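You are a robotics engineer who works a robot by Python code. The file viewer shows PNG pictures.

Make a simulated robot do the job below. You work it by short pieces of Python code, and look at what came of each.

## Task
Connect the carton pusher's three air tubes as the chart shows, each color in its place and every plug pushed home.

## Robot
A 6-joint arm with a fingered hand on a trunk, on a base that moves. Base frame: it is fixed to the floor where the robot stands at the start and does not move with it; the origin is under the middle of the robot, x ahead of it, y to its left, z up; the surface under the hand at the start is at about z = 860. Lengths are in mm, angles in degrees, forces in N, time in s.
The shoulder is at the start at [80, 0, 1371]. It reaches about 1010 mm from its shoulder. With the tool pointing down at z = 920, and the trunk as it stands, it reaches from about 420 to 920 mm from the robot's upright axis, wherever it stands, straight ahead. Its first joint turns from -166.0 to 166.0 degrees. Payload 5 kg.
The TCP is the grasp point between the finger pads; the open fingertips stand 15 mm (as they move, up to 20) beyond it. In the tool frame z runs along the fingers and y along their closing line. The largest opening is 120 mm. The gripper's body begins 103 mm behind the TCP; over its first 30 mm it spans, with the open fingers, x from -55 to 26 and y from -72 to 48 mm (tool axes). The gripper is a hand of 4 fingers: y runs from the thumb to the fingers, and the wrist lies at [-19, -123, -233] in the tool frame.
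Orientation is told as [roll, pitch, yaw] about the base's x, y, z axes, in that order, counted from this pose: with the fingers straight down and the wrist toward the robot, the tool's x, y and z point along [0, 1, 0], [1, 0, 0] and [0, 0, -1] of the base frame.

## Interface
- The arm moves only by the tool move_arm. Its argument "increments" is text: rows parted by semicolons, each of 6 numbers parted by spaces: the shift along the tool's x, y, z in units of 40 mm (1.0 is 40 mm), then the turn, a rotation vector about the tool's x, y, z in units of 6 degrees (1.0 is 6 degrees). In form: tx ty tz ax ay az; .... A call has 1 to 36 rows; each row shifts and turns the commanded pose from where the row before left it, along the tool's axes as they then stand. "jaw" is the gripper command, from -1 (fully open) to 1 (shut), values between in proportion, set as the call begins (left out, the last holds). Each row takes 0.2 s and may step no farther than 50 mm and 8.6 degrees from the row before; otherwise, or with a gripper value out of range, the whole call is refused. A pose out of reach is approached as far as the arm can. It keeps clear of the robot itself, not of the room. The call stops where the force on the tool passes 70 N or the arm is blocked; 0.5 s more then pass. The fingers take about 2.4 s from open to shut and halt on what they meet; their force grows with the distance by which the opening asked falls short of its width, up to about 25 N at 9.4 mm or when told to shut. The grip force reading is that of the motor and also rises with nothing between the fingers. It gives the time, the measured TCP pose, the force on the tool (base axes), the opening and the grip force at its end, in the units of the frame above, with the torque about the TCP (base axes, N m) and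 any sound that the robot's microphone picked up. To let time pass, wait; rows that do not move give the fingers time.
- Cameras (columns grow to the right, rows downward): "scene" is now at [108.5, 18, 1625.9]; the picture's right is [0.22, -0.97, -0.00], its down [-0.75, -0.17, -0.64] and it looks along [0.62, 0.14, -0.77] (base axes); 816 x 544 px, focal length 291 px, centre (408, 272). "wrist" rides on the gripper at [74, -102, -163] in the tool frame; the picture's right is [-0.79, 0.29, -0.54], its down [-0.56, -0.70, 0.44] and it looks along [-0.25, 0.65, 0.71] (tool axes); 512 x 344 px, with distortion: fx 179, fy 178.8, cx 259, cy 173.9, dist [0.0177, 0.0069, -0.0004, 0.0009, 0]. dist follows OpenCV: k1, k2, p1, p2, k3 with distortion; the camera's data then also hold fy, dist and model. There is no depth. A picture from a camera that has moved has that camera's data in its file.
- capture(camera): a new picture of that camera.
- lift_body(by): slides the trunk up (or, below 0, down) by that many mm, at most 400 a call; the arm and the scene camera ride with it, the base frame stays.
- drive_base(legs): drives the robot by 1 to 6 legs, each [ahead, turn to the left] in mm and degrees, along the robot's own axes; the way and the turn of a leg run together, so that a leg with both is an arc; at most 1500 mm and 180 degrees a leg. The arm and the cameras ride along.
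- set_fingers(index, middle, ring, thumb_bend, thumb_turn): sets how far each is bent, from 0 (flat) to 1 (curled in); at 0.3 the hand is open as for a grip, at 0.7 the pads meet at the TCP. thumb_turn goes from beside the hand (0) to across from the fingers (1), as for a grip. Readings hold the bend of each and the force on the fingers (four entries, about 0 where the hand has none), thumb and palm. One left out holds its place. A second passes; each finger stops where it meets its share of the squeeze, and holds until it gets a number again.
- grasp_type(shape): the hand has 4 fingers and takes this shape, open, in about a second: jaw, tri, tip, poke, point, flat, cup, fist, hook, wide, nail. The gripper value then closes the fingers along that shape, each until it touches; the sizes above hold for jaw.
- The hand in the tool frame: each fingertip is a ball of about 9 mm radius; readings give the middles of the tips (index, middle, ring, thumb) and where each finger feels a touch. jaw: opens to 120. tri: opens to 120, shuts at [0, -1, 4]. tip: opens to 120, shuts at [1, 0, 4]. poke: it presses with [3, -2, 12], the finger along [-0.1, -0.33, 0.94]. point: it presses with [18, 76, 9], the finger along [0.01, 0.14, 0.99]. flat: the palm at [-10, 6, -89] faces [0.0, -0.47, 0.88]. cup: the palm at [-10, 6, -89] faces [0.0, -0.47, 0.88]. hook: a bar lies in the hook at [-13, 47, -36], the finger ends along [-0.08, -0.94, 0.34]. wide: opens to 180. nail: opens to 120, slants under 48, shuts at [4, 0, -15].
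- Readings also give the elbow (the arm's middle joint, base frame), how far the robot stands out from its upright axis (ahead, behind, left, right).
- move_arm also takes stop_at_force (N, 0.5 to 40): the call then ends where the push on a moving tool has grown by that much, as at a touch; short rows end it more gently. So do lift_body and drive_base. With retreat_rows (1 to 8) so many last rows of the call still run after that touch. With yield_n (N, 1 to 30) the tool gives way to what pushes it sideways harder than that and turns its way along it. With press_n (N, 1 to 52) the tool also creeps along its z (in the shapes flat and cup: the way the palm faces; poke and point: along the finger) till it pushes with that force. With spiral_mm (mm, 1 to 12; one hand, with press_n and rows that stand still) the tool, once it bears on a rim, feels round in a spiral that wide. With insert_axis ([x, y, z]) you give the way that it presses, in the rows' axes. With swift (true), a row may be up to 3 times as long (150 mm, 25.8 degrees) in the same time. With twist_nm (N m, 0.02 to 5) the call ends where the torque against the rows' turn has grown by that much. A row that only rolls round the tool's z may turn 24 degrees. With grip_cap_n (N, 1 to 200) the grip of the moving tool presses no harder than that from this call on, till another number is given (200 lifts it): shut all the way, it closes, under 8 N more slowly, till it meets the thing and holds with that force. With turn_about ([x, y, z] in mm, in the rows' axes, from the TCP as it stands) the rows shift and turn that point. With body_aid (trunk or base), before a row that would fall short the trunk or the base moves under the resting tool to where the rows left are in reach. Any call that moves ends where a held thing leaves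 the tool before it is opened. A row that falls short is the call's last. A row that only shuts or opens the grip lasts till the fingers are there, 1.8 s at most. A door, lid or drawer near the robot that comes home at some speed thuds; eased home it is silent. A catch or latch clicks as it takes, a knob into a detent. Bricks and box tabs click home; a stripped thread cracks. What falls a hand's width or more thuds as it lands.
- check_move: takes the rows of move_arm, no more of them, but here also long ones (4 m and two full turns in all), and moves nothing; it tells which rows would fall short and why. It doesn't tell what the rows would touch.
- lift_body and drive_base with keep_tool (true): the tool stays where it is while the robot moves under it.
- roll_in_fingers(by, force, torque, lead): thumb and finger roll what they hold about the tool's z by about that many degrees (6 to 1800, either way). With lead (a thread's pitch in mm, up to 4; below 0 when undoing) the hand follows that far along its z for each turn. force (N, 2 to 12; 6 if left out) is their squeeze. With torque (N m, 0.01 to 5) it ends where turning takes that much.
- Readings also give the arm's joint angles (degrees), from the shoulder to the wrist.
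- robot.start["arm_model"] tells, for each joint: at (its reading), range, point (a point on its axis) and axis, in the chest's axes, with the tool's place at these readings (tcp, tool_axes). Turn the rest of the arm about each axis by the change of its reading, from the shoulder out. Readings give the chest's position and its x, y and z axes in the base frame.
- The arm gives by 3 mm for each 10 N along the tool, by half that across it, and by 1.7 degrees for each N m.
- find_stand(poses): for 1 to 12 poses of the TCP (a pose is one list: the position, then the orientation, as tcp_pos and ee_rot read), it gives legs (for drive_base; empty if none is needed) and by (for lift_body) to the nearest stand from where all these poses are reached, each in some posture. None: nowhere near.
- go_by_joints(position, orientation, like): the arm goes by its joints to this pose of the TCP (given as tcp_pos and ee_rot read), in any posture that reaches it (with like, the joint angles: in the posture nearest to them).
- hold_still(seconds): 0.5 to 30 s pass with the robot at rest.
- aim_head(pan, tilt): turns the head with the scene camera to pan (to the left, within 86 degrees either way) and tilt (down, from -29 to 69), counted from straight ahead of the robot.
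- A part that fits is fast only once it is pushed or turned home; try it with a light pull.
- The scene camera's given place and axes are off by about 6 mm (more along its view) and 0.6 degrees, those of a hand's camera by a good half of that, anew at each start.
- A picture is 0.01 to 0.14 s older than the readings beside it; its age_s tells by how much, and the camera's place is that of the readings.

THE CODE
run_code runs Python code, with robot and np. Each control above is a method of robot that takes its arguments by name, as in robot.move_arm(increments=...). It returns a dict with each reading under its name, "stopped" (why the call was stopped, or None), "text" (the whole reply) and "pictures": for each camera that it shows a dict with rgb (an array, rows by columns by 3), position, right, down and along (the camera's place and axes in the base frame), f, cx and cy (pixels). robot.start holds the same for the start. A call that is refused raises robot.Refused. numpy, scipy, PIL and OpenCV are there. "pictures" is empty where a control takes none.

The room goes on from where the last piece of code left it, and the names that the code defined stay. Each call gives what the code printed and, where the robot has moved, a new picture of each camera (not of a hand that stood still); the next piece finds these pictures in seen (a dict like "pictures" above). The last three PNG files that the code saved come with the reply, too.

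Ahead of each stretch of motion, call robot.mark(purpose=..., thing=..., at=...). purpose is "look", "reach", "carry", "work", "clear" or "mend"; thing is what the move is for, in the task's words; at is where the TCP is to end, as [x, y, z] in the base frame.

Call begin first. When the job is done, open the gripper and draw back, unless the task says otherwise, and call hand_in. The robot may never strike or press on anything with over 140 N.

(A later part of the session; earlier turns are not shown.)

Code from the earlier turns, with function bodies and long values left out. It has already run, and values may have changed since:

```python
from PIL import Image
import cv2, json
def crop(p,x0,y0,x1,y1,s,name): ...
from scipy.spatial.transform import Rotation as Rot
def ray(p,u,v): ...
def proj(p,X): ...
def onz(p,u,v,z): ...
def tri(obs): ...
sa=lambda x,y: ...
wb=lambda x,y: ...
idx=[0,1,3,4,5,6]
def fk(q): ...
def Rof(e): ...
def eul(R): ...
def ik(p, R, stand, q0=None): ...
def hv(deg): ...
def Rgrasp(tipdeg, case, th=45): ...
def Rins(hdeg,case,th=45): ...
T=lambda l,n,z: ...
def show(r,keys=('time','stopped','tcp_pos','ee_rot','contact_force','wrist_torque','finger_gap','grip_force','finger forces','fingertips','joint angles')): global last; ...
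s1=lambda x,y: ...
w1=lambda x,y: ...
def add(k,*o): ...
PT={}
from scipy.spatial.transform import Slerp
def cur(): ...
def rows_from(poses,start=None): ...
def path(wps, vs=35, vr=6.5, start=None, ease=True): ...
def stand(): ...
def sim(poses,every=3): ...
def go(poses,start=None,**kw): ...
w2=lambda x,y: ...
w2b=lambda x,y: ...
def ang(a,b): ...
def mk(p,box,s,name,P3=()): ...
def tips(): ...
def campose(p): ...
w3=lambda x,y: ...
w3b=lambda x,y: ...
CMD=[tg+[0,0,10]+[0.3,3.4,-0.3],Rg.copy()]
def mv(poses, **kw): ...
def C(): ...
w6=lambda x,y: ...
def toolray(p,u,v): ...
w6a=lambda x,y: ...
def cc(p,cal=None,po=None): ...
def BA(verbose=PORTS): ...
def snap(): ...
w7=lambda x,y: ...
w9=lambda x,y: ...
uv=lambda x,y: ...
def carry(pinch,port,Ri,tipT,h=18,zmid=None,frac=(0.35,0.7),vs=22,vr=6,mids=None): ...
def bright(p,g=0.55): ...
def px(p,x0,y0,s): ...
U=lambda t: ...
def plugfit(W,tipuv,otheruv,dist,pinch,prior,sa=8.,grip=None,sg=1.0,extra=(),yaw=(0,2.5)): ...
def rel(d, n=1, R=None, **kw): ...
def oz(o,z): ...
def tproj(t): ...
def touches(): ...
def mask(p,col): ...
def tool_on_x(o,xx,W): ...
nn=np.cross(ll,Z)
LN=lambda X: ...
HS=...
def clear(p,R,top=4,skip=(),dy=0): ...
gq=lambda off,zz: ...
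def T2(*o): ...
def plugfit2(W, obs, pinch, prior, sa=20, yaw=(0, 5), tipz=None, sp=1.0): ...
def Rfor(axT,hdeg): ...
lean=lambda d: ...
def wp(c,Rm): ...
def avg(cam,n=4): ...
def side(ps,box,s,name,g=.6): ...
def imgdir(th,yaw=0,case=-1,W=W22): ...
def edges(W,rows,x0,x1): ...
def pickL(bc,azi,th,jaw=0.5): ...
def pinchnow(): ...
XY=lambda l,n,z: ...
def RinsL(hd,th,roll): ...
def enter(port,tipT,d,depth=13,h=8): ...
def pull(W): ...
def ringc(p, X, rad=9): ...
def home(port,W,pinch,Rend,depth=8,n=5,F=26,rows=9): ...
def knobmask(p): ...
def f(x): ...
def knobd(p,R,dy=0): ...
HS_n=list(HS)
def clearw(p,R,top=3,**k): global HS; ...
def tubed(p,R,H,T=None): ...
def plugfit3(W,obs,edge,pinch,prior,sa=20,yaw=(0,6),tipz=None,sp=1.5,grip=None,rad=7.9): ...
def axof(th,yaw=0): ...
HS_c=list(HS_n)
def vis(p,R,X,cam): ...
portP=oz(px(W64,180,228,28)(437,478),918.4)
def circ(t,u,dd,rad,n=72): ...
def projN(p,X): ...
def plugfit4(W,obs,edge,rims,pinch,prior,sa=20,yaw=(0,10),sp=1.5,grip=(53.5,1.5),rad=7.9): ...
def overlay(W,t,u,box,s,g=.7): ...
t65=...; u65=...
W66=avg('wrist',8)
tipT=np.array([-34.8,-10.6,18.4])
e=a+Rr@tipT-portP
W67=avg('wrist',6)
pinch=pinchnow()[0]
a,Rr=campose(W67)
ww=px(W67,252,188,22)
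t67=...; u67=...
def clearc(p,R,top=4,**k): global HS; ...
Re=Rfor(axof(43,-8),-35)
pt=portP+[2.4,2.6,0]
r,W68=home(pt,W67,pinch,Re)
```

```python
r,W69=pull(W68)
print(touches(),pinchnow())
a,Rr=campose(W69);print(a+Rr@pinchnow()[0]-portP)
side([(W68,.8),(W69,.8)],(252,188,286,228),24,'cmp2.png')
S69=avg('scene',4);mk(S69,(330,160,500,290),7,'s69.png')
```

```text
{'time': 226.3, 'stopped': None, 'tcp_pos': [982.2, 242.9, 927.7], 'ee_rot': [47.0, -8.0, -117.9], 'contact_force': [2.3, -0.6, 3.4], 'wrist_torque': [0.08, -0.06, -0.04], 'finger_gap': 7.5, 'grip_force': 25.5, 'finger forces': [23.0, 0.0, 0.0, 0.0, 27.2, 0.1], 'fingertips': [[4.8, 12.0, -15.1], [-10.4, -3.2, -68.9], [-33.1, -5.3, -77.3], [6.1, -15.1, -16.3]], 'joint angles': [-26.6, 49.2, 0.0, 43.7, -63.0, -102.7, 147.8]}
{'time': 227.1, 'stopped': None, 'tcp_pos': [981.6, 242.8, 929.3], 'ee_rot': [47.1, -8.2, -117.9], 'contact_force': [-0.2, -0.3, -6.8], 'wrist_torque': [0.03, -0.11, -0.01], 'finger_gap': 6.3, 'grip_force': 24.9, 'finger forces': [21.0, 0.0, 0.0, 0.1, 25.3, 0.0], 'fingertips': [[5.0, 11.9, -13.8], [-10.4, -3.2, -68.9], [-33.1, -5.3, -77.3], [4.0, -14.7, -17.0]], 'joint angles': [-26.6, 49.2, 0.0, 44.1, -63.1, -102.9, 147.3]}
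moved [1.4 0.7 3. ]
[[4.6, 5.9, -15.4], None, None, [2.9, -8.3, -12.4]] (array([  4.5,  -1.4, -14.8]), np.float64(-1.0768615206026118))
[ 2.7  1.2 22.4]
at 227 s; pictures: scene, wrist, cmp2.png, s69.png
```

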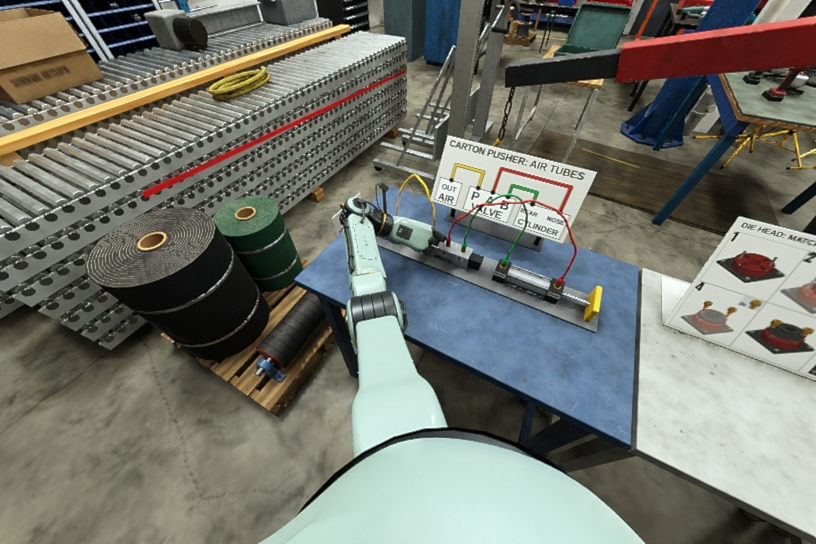

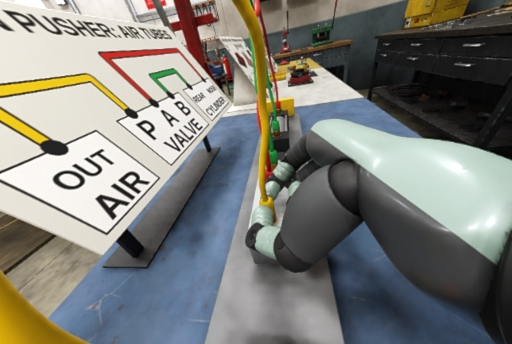

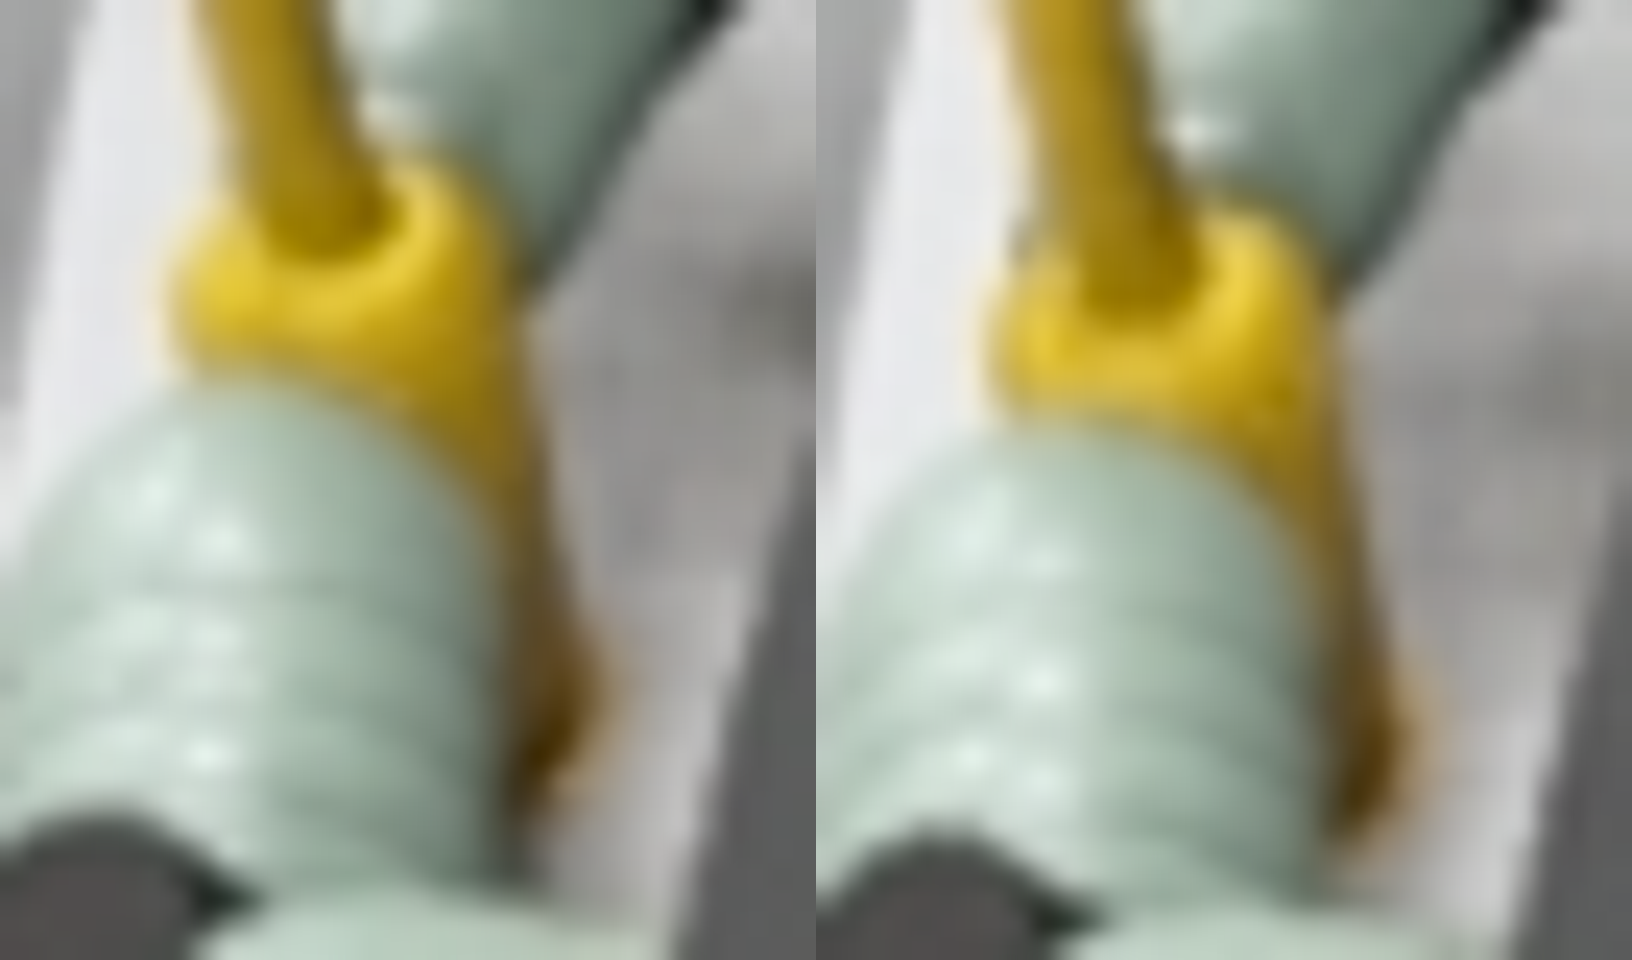

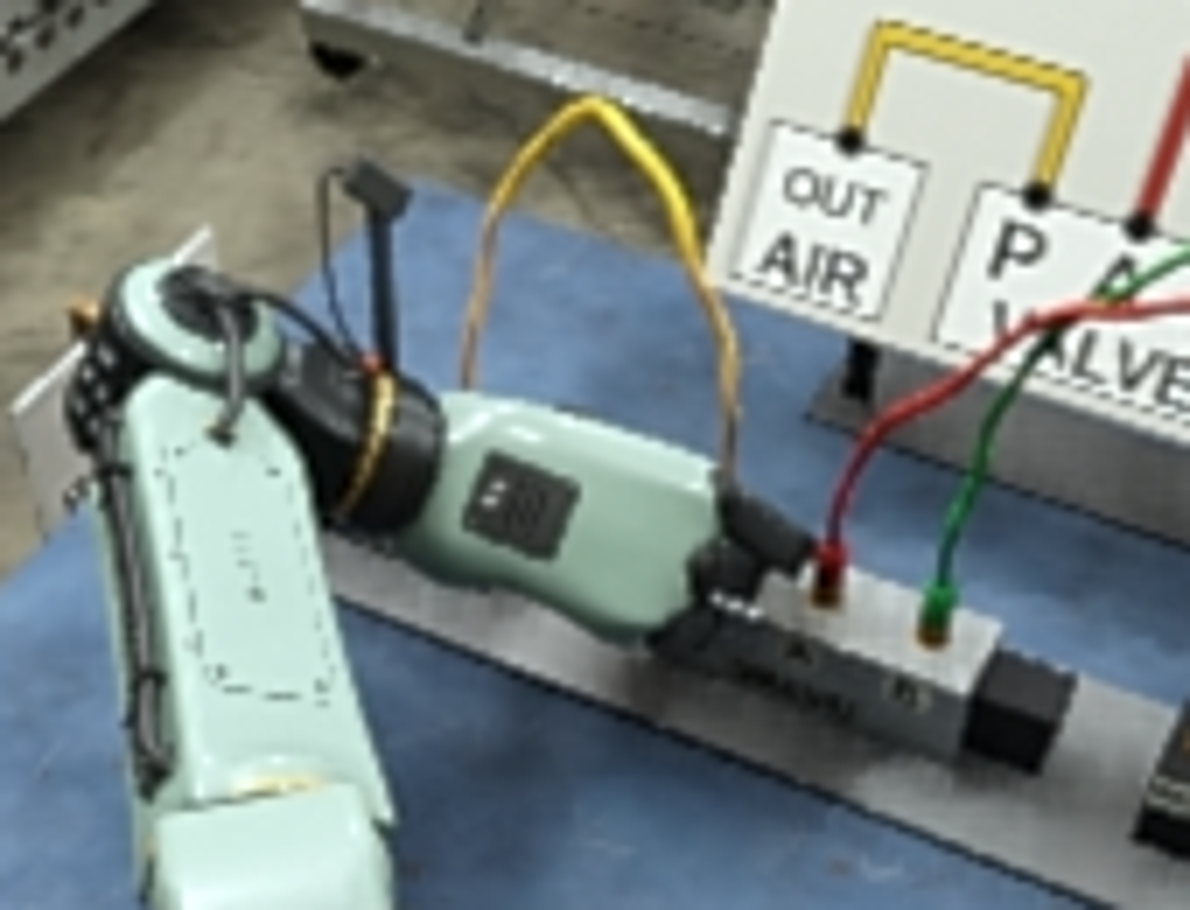

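```python
a,Rr=campose(W69)
p1=a+[0,0,1]-Rr[:,2]*30-nn*8
Rf=Rfor(axof(36,-10),-30)
pf=XY(95,-175,1000)
PG=path([(p1,Rr),(XY(72,-85,975),Slerp([0,1],Rot.from_matrix([Rr,Rf]))(.35).as_matrix()),(pf,Rf)],start=(a+[0,0,1],Rr),vs=22,vr=5)
sim(PG,2)
for i,(p,R) in enumerate(PG): print(i,LN(p),clear(p,R,2,dy=-3) if i<4 else clearw(p,R,2),knobd(p,R)[0])
print(robot.check_move(increments=rows_from(PG,(a+[0,0,4],Rr)))['text'][:200])
```

```text
0 [977.2 247.9 934.8] [ -27.1   48.4   46.6  -63.4 -104.2  146. ] 0.0 elb [ 575.2  306.6 1069.6] wr [ 881.1  459.4 1060.6]
2 [948.4 264.9 954.5] [ -29.7   44.3   57.5  -65.6 -109.   140.7] 0.0 elb [ 552.6  310.9 1046.7] wr [ 850.2  476.4 1078.6]
4 [917.2 284.3 968.4] [ -32.9   40.5   66.3  -68.7 -112.3  136.9] 0.0 elb [ 528.1  315.9 1026.3] wr [ 812.6  495.6 1087.6]
6 [885.2 303.7 980.3] [ -36.4   37.1   73.6  -72.  -114.9  133.9] 0.0 elb [ 504.2  320.7 1009.6] wr [ 773.3  514.5 1093.4]
7 [869.1 313.3 985.8] [ -38.2   34.9   77.5  -73.9 -115.   132.5] 3.7 elb [489.5 320.8 999.3] wr [ 750.   521.6 1093. ]
8 [852.8 322.8 991. ] [ -40.2   32.8   81.1  -75.8 -115.   131.3] 7.5 elb [475.  320.4 989.8] wr [ 726.5  528.3 1092.2]
9 [836.3 332.4 995.7] [ -42.2   30.9   84.3  -77.7 -115.   130.2] 11.0 elb [460.9 319.8 981.3] wr [ 703.2  534.7 1091.1]
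10 [824.7 339.  998.8] [ -43.6   29.6   86.4  -79.  -115.   129.5] 13.4 elb [451.3 319.1 975.9] wr [ 686.9  539.1 1090.1]
11 [ 819.6  341.9 1000. ] [ -44.3   29.    87.3  -79.5 -115.   129.2] 14.5 elb [447.2 318.8 973.7] wr [ 680.   540.9 1089.6]
0 [ 48.1   2.4 934.8] [(9.0, 'idx mid', 'plugA'), (10.6, 'idx mid', 'tubeA')] (88.3, 'th base')
1 [ 52.1 -13.4 945.8] [(24.8, 'idx mid', 'tubeA'), (24.9, 'th tip', 'valve')] (92.0, 'th base')
2 [ 56.5 -30.  954.5] [(35.5, 'th tip', 'valve'), (40.1, 'th prox', 'valve')] (95.2, 'th prox')
3 [ 61.5 -47.5 961.9] [(49.7, 'th tip', 'valve'), (53.7, 'th prox', 'valve')] (97.7, 'th prox')
4 [ 66.6 -65.4 968.4] [(36.8, 'th tip', 'air'), (45.9, 'th tip', 'plugOUT')] (103.0, 'th prox')
5 [ 71.6 -83.4 974.5] [(51.2, 'th tip', 'air'), (59.1, 'th tip', 'plugOUT')] (111.0, 'th prox')
6 [  76.4 -101.4  980.3] [(68.0, 'th tip', 'air'), (75.2, 'th tip', 'plugOUT')] (121.3, 'th prox')
7 [  81.1 -119.6  985.8] [(86.1, 'th tip', 'air'), (92.8, 'th tip', 'plugOUT')] (133.6, 'th prox')
8 [  85.8 -137.9  991. ] [(104.8, 'th tip', 'air'), (106.4, 'th tip', 'table')] (147.3, 'th prox')
9 [  90.4 -156.4  995.7] [(110.8, 'th tip', 'table'), (120.4, 'ring prox', 'table')] (162.2, 'th prox')
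10 [  93.6 -169.4  998.8] [(113.7, 'th tip', 'table'), (123.1, 'ring prox', 'table')] (173.1, 'th prox')
11 [  95. -175. 1000.] [(114.8, 'th tip', 'table'), (124.1, 'ring prox', 'table')] (178.0, 'th prox')
would fall short: row 9, 10, 12 (row 9: joint 5 at its end (1 is at the shoulder); short by 21.0 mm and 1.0 degrees; the last pose is in reach with the trunk moved by 100.0 mm; with body_aid the robot
at 227 s; pictures: scene, wrist
```

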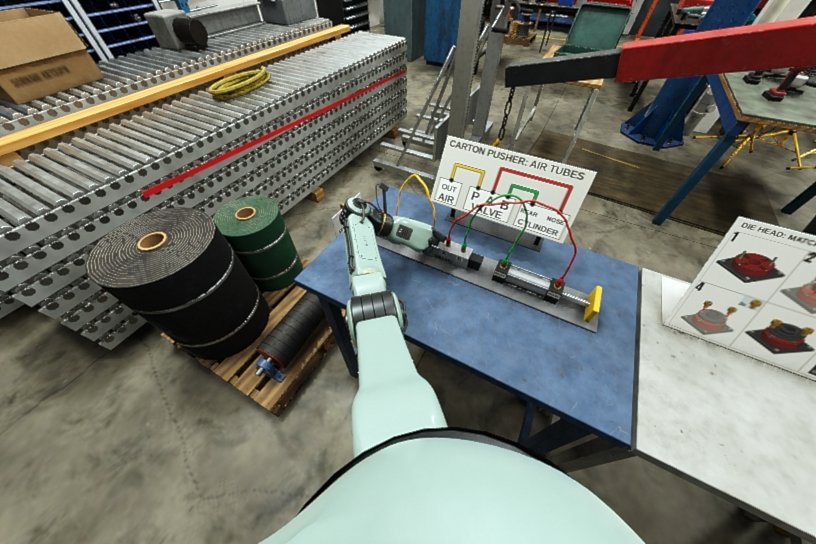

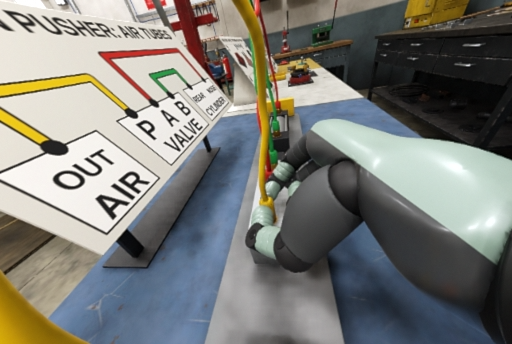

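```python
st=stand();Rz=Rot.from_euler('z',st[2],degrees=True).as_matrix()
qf=np.array(last['joint angles']);qf[idx]=[-36,27,87,-72,-95,135]
pp,Rf,_=fk(qf);Rf=Rz@Rf;pf=Rz@pp+[st[0],st[1],st[3]];print(LN(pf),Rf[:,2])
pf=XY(90,-180,1005)
PG=path([(p1,Rr),(XY(70,-85,975),Slerp([0,1],Rot.from_matrix([Rr,Rf]))(.35).as_matrix()),(pf,Rf)],start=(a+[0,0,1],Rr),vs=22,vr=5)
sim(PG,2)
for i,(p,R) in enumerate(PG): print(i,LN(p),clear(p,R,2,dy=-3) if i<4 else clearw(p,R,2),LN(p+R@[74,-102,-163]))
print(robot.check_move(increments=rows_from(PG,(a+[0,0,4],Rr)))['text'][:200])
```

```text
[ 89.3 -75.4 989.1] [ 0.9 -0.2 -0.5]
0 [977.1 248.  935. ] [ -27.2   48.4   46.6  -63.4 -104.2  146. ] 0.0 elb [ 575.1  306.7 1069.6] wr [ 881.   459.5 1060.7]
2 [947.4 265.3 954.9] [ -29.8   43.2   59.7  -65.9 -108.3  140. ] 0.0 elb [ 547.5  308.9 1040.5] wr [ 844.2  474.8 1078.3]
4 [914.8 284.3 969. ] [ -33.3   36.8   72.7  -69.  -109.2  135.5] 0.0 elb [ 511.3  307.4 1008.1] wr [ 791.8  487.2 1085.1]
6 [881.5 302.8 981.8] [ -37.    31.    83.6  -72.  -108.7  132.6] 0.0 elb [475.  303.2 981.7] wr [ 736.5  496.3 1088.1]
8 [847.8 320.8 994. ] [ -41.2   25.4   93.1  -74.7 -107.   130.9] 0.0 elb [438.8 295.3 959.6] wr [ 679.6  501.7 1087.6]
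10 [ 818.7  335.8 1003.4] [ -45.    20.9   99.8  -76.9 -105.5  130.4] 0.0 elb [409.6 286.2 944.5] wr [ 632.4  504.3 1085.2]
11 [ 813.5  338.5 1005. ] [ -45.7   20.2  100.9  -77.3 -105.2  130.4] 0.0 elb [404.6 284.3 942.1] wr [ 624.1  504.6 1084.5]
0 [ 48.2   2.2 935. ] [(9.3, 'idx mid', 'plugA'), (10.8, 'idx mid', 'tubeA')] [ 183.9  -39.7 1084.2]
1 [ 52.3 -13.9 946.2] [(25.3, 'th tip', 'valve'), (25.4, 'idx mid', 'tubeA')] [ 188.   -55.8 1095.4]
2 [ 56.6 -31.1 954.9] [(36.4, 'th tip', 'valve'), (41.1, 'th prox', 'valve')] [ 190.9  -78.8 1103.7]
3 [ 61.2 -49.2 962.3] [(51.6, 'th tip', 'valve'), (55.8, 'th prox', 'valve')] [ 193.3 -105.1 1110.3]
4 [ 65.9 -67.7 969. ] [(42.1, 'th tip', 'air'), (50.7, 'th tip', 'plugOUT')] [ 195.3 -131.7 1115.9]
5 [ 70.3 -86.2 975.4] [(59.5, 'th tip', 'air'), (66.9, 'th tip', 'plugOUT')] [ 196.9 -158.5 1121.1]
6 [  74.5 -104.7  981.8] [(79.5, 'th tip', 'air'), (86.2, 'th tip', 'plugOUT')] [ 196.9 -187.4 1125.4]
7 [  78.6 -123.4  988. ] [(100.6, 'th tip', 'air'), (106.9, 'th tip', 'plugOUT')] [ 196.4 -216.2 1129.2]
8 [  82.5 -142.1  994. ] [(111.2, 'ring prox', 'table'), (112.7, 'ring mid', 'table')] [ 195.4 -244.8 1132.4]
9 [  86.3 -161.   999.6] [(115.2, 'ring prox', 'table'), (116.7, 'ring mid', 'table')] [ 193.8 -273.2 1134.9]
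10 [  88.9 -174.3 1003.4] [(117.8, 'ring prox', 'table'), (119.3, 'ring mid', 'table')] [ 192.4 -293.  1136.3]
11 [  90. -180. 1005.] [(118.9, 'ring prox', 'table'), (120.4, 'ring mid', 'table')] [ 191.7 -301.4 1136.7]
every row is in reach
fingertips at the last pose, as now bent (base frame): [[800.0, 328.0, 1017.0], [747.0, 353.0, 1028.0], [729.0, 357.0, 1012.0], [802.0, 355.0, 1017.0]]
at 227 s; pictures: scene, wrist
```

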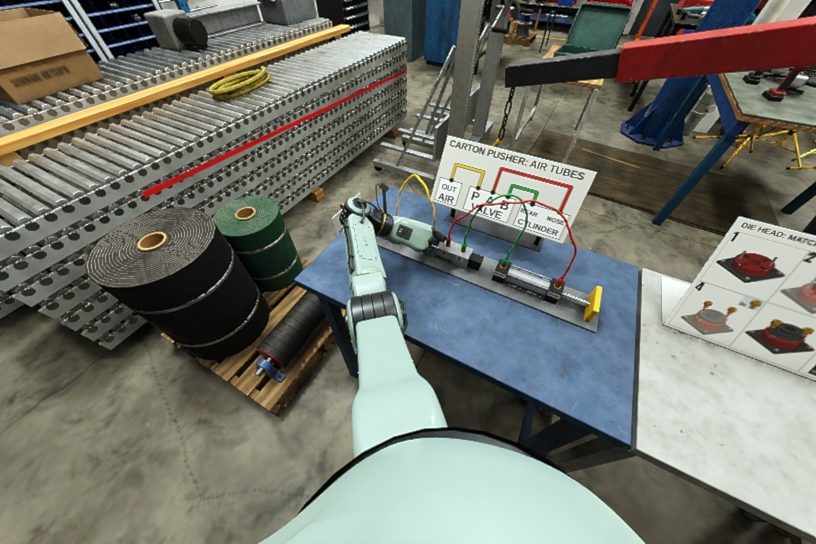

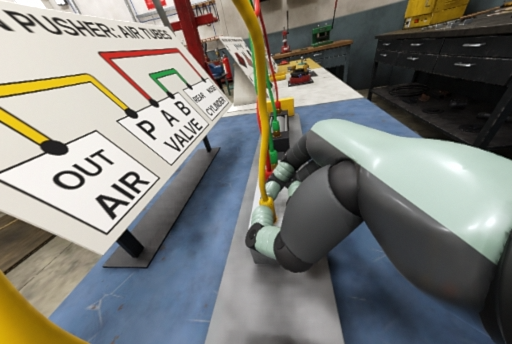

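```python
a,Rr=campose(W69)
CMD[0],CMD[1]=a+[1.5,0,4.2],Rr
robot.mark(purpose='clear',thing='yellow plug in P',at=list(pf))
r=mv([(a+[0.5,0,1],Rr)]*3,jaw=0.56)
if last['finger_gap']>19:
    r=mv(PG[:3])
    if not r['stopped']: r=mv(PG[3:],jaw=-1)
W70=avg('wrist',6);S70=avg('scene',8)
mk(S70,(350,130,620,340),5,'s70.png')
mk(W70,(60,0,400,300),4,'w70.png')
```

```text
{'time': 228.2, 'stopped': None, 'tcp_pos': [981.0, 244.3, 930.3], 'ee_rot': [47.2, -8.2, -117.8], 'contact_force': [-0.3, 0.0, -0.1], 'wrist_torque': [0.0, 0.05, -0.01], 'finger_gap': 26.0, 'grip_force': 0.1, 'finger forces': [0.1, 0.1, 0.0, 0.0, 0.0, 0.0], 'fingertips': [[4.2, 21.7, -14.6], [-10.0, -4.1, -65.0], [-33.0, -5.5, -74.3], [4.6, -23.7, -15.6]], 'joint angles': [-26.7, 49.2, 0.0, 44.1, -63.2, -102.9, 147.3]}
   err [-3.5  0.3  1.5] [-0.2 -0.1  0.1]
{'time': 229.4, 'stopped': None, 'tcp_pos': [943.5, 265.5, 954.5], 'ee_rot': [47.7, -7.9, -116.7], 'contact_force': [0.6, 0.1, 0.3], 'wrist_torque': [0.03, 0.02, -0.01], 'finger_gap': 27.1, 'grip_force': 0.1, 'finger forces': [0.0, 0.1, 0.0, 0.0, 0.0, 0.0], 'fingertips': [[4.1, 23.0, -15.0], [-10.8, -5.6, -56.7], [-32.7, -8.1, -65.0], [2.9, -23.9, -15.3]], 'joint angles': [-29.9, 42.7, 0.0, 60.8, -66.0, -108.7, 139.1]}
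   err [-3.9  0.2 -0.4] [ 0.   0.4 -0.1]
{'time': 231.5, 'stopped': None, 'tcp_pos': [810.5, 337.4, 1005.6], 'ee_rot': [62.4, -5.2, -99.9], 'contact_force': [-0.8, 0.1, 0.1], 'wrist_torque': [0.0, 0.01, -0.02], 'finger_gap': 111.6, 'grip_force': 0.0, 'finger forces': [0.1, 0.1, 0.1, 0.0, 0.0, 0.1], 'fingertips': [[0.1, 65.9, 3.5], [-10.8, -5.6, -56.7], [-32.7, -8.1, -65.0], [-0.5, -70.4, 1.7]], 'joint angles': [-45.9, 19.9, 0.0, 101.3, -77.5, -105.1, 130.1]}
   err [-3.  -1.1  0.6] [-0.3  0.1  0.2]
at 239 s; pictures: scene, wrist, s70.png, w70.png
```

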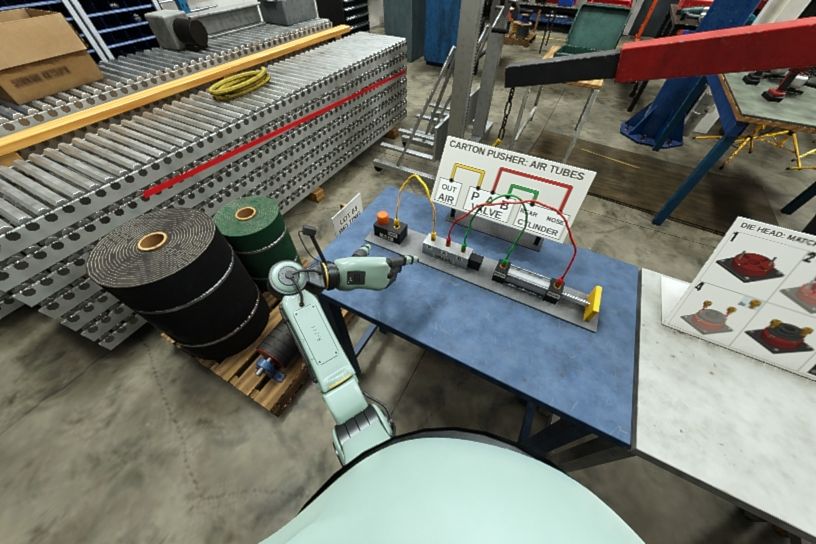

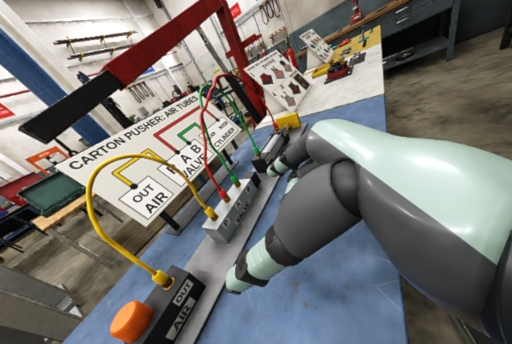

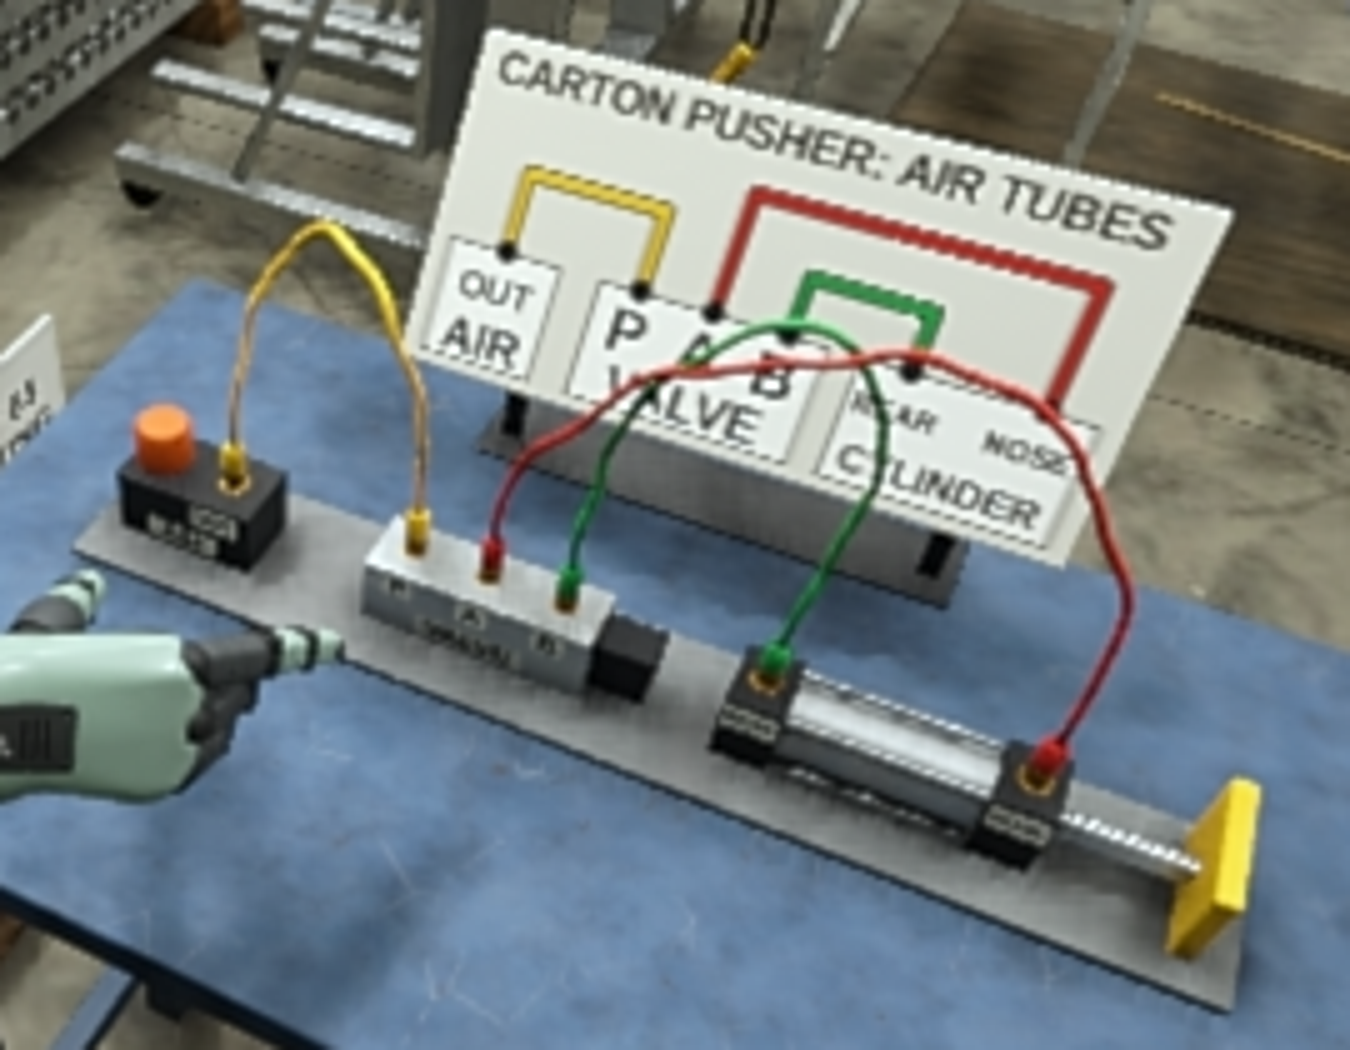

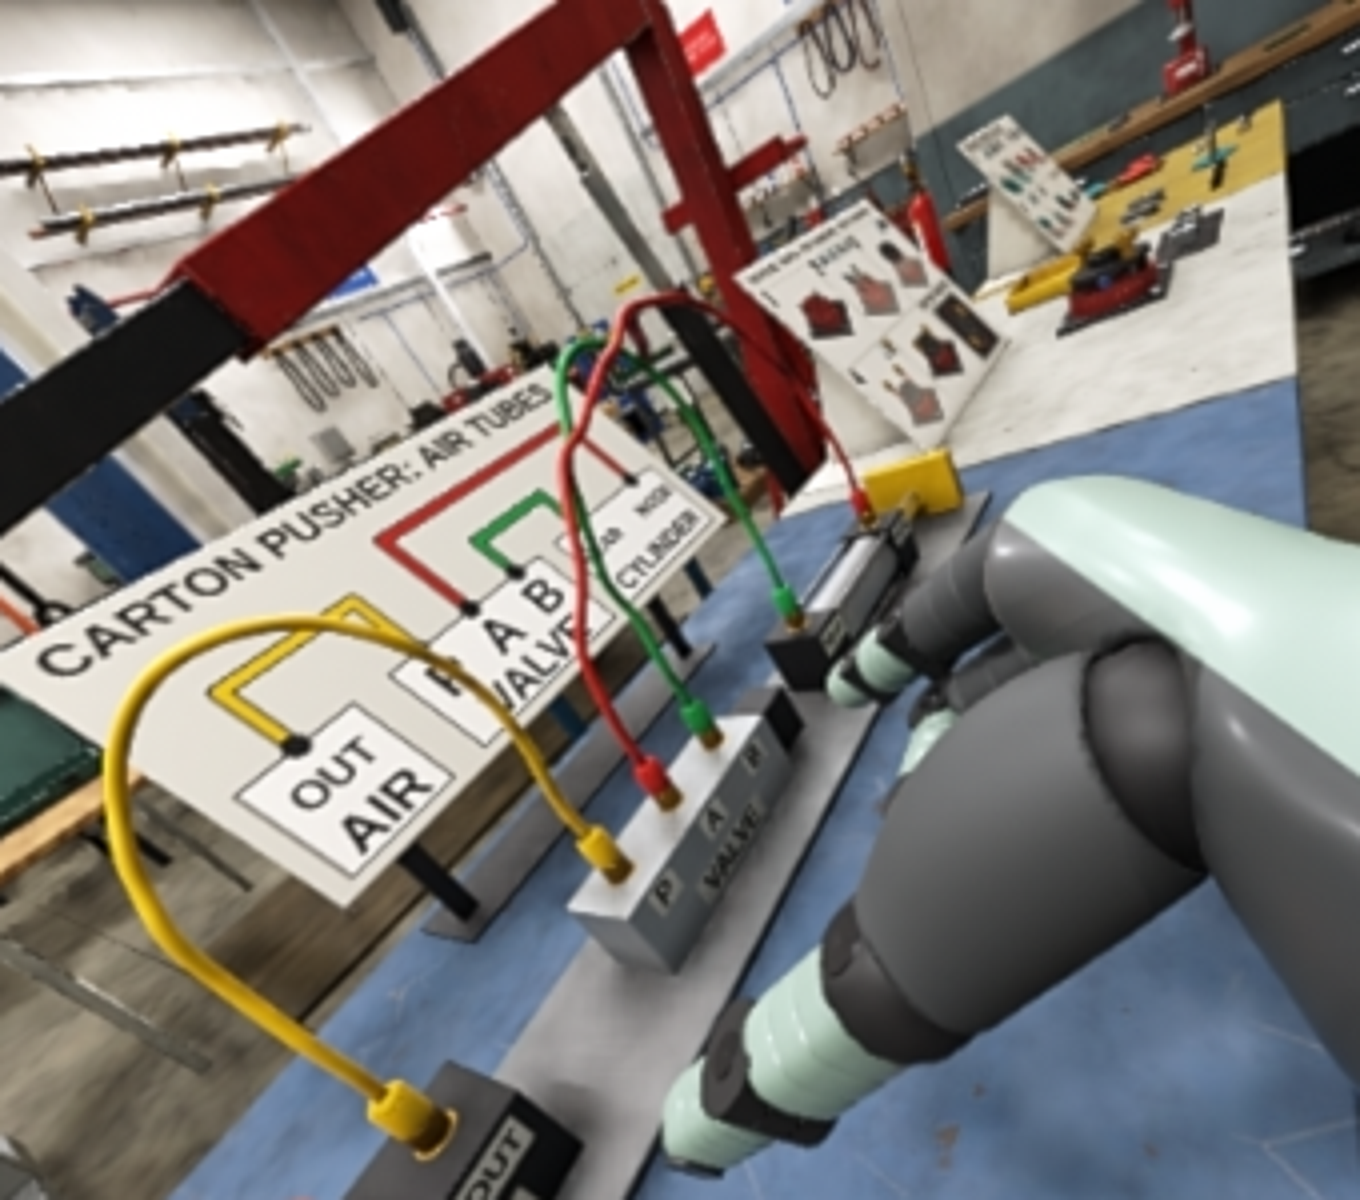

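```python
rows_=[]
for P_,half,s in((W70,14,10),(S70,10,14)):
    ims=[]
    for k in('OUT','P','A','B','REAR','NOSE'):
        c=proj(cc(P_),PT[k]+[0,0,14]).round().astype(int);box=(c[0]-half,c[1]-half,c[0]+half,c[1]+half)
        im=np.array(Image.fromarray(bright(P_,.8)['rgb']).crop(box).resize((280,280),Image.BICUBIC))
        for h in(0,29.5):
            u=(proj(cc(P_),PT[k]+[0,0,h])+.5-box[:2])*s;cv2.drawMarker(im,tuple(int(round(x)) for x in u),(255,0,255),cv2.MARKER_CROSS,10,1)
        cv2.putText(im,k,(5,22),0,.7,(0,255,255),2);ims.append(im)
    rows_.append(np.hstack(ims))
Image.fromarray(np.vstack(rows_)).save('final.png')
```

```text
at 239 s; pictures: final.png
```

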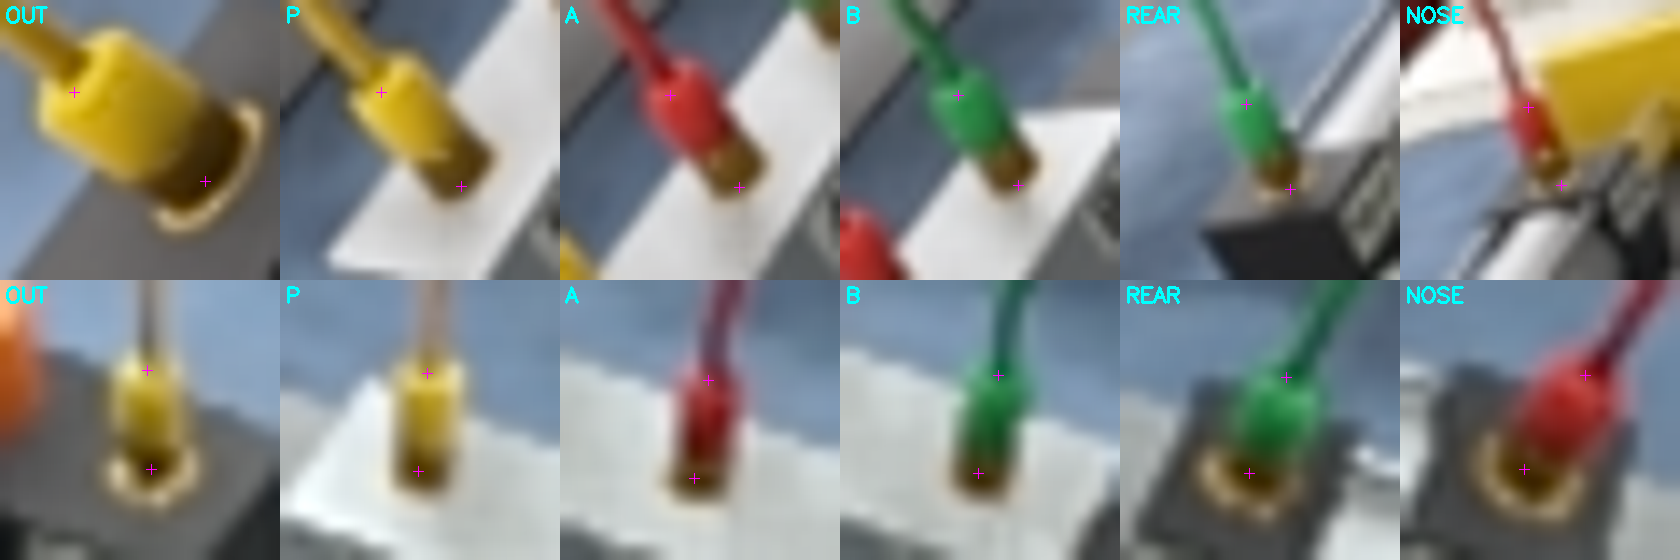

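Request:
hand_in()

```text
Handed in.
```

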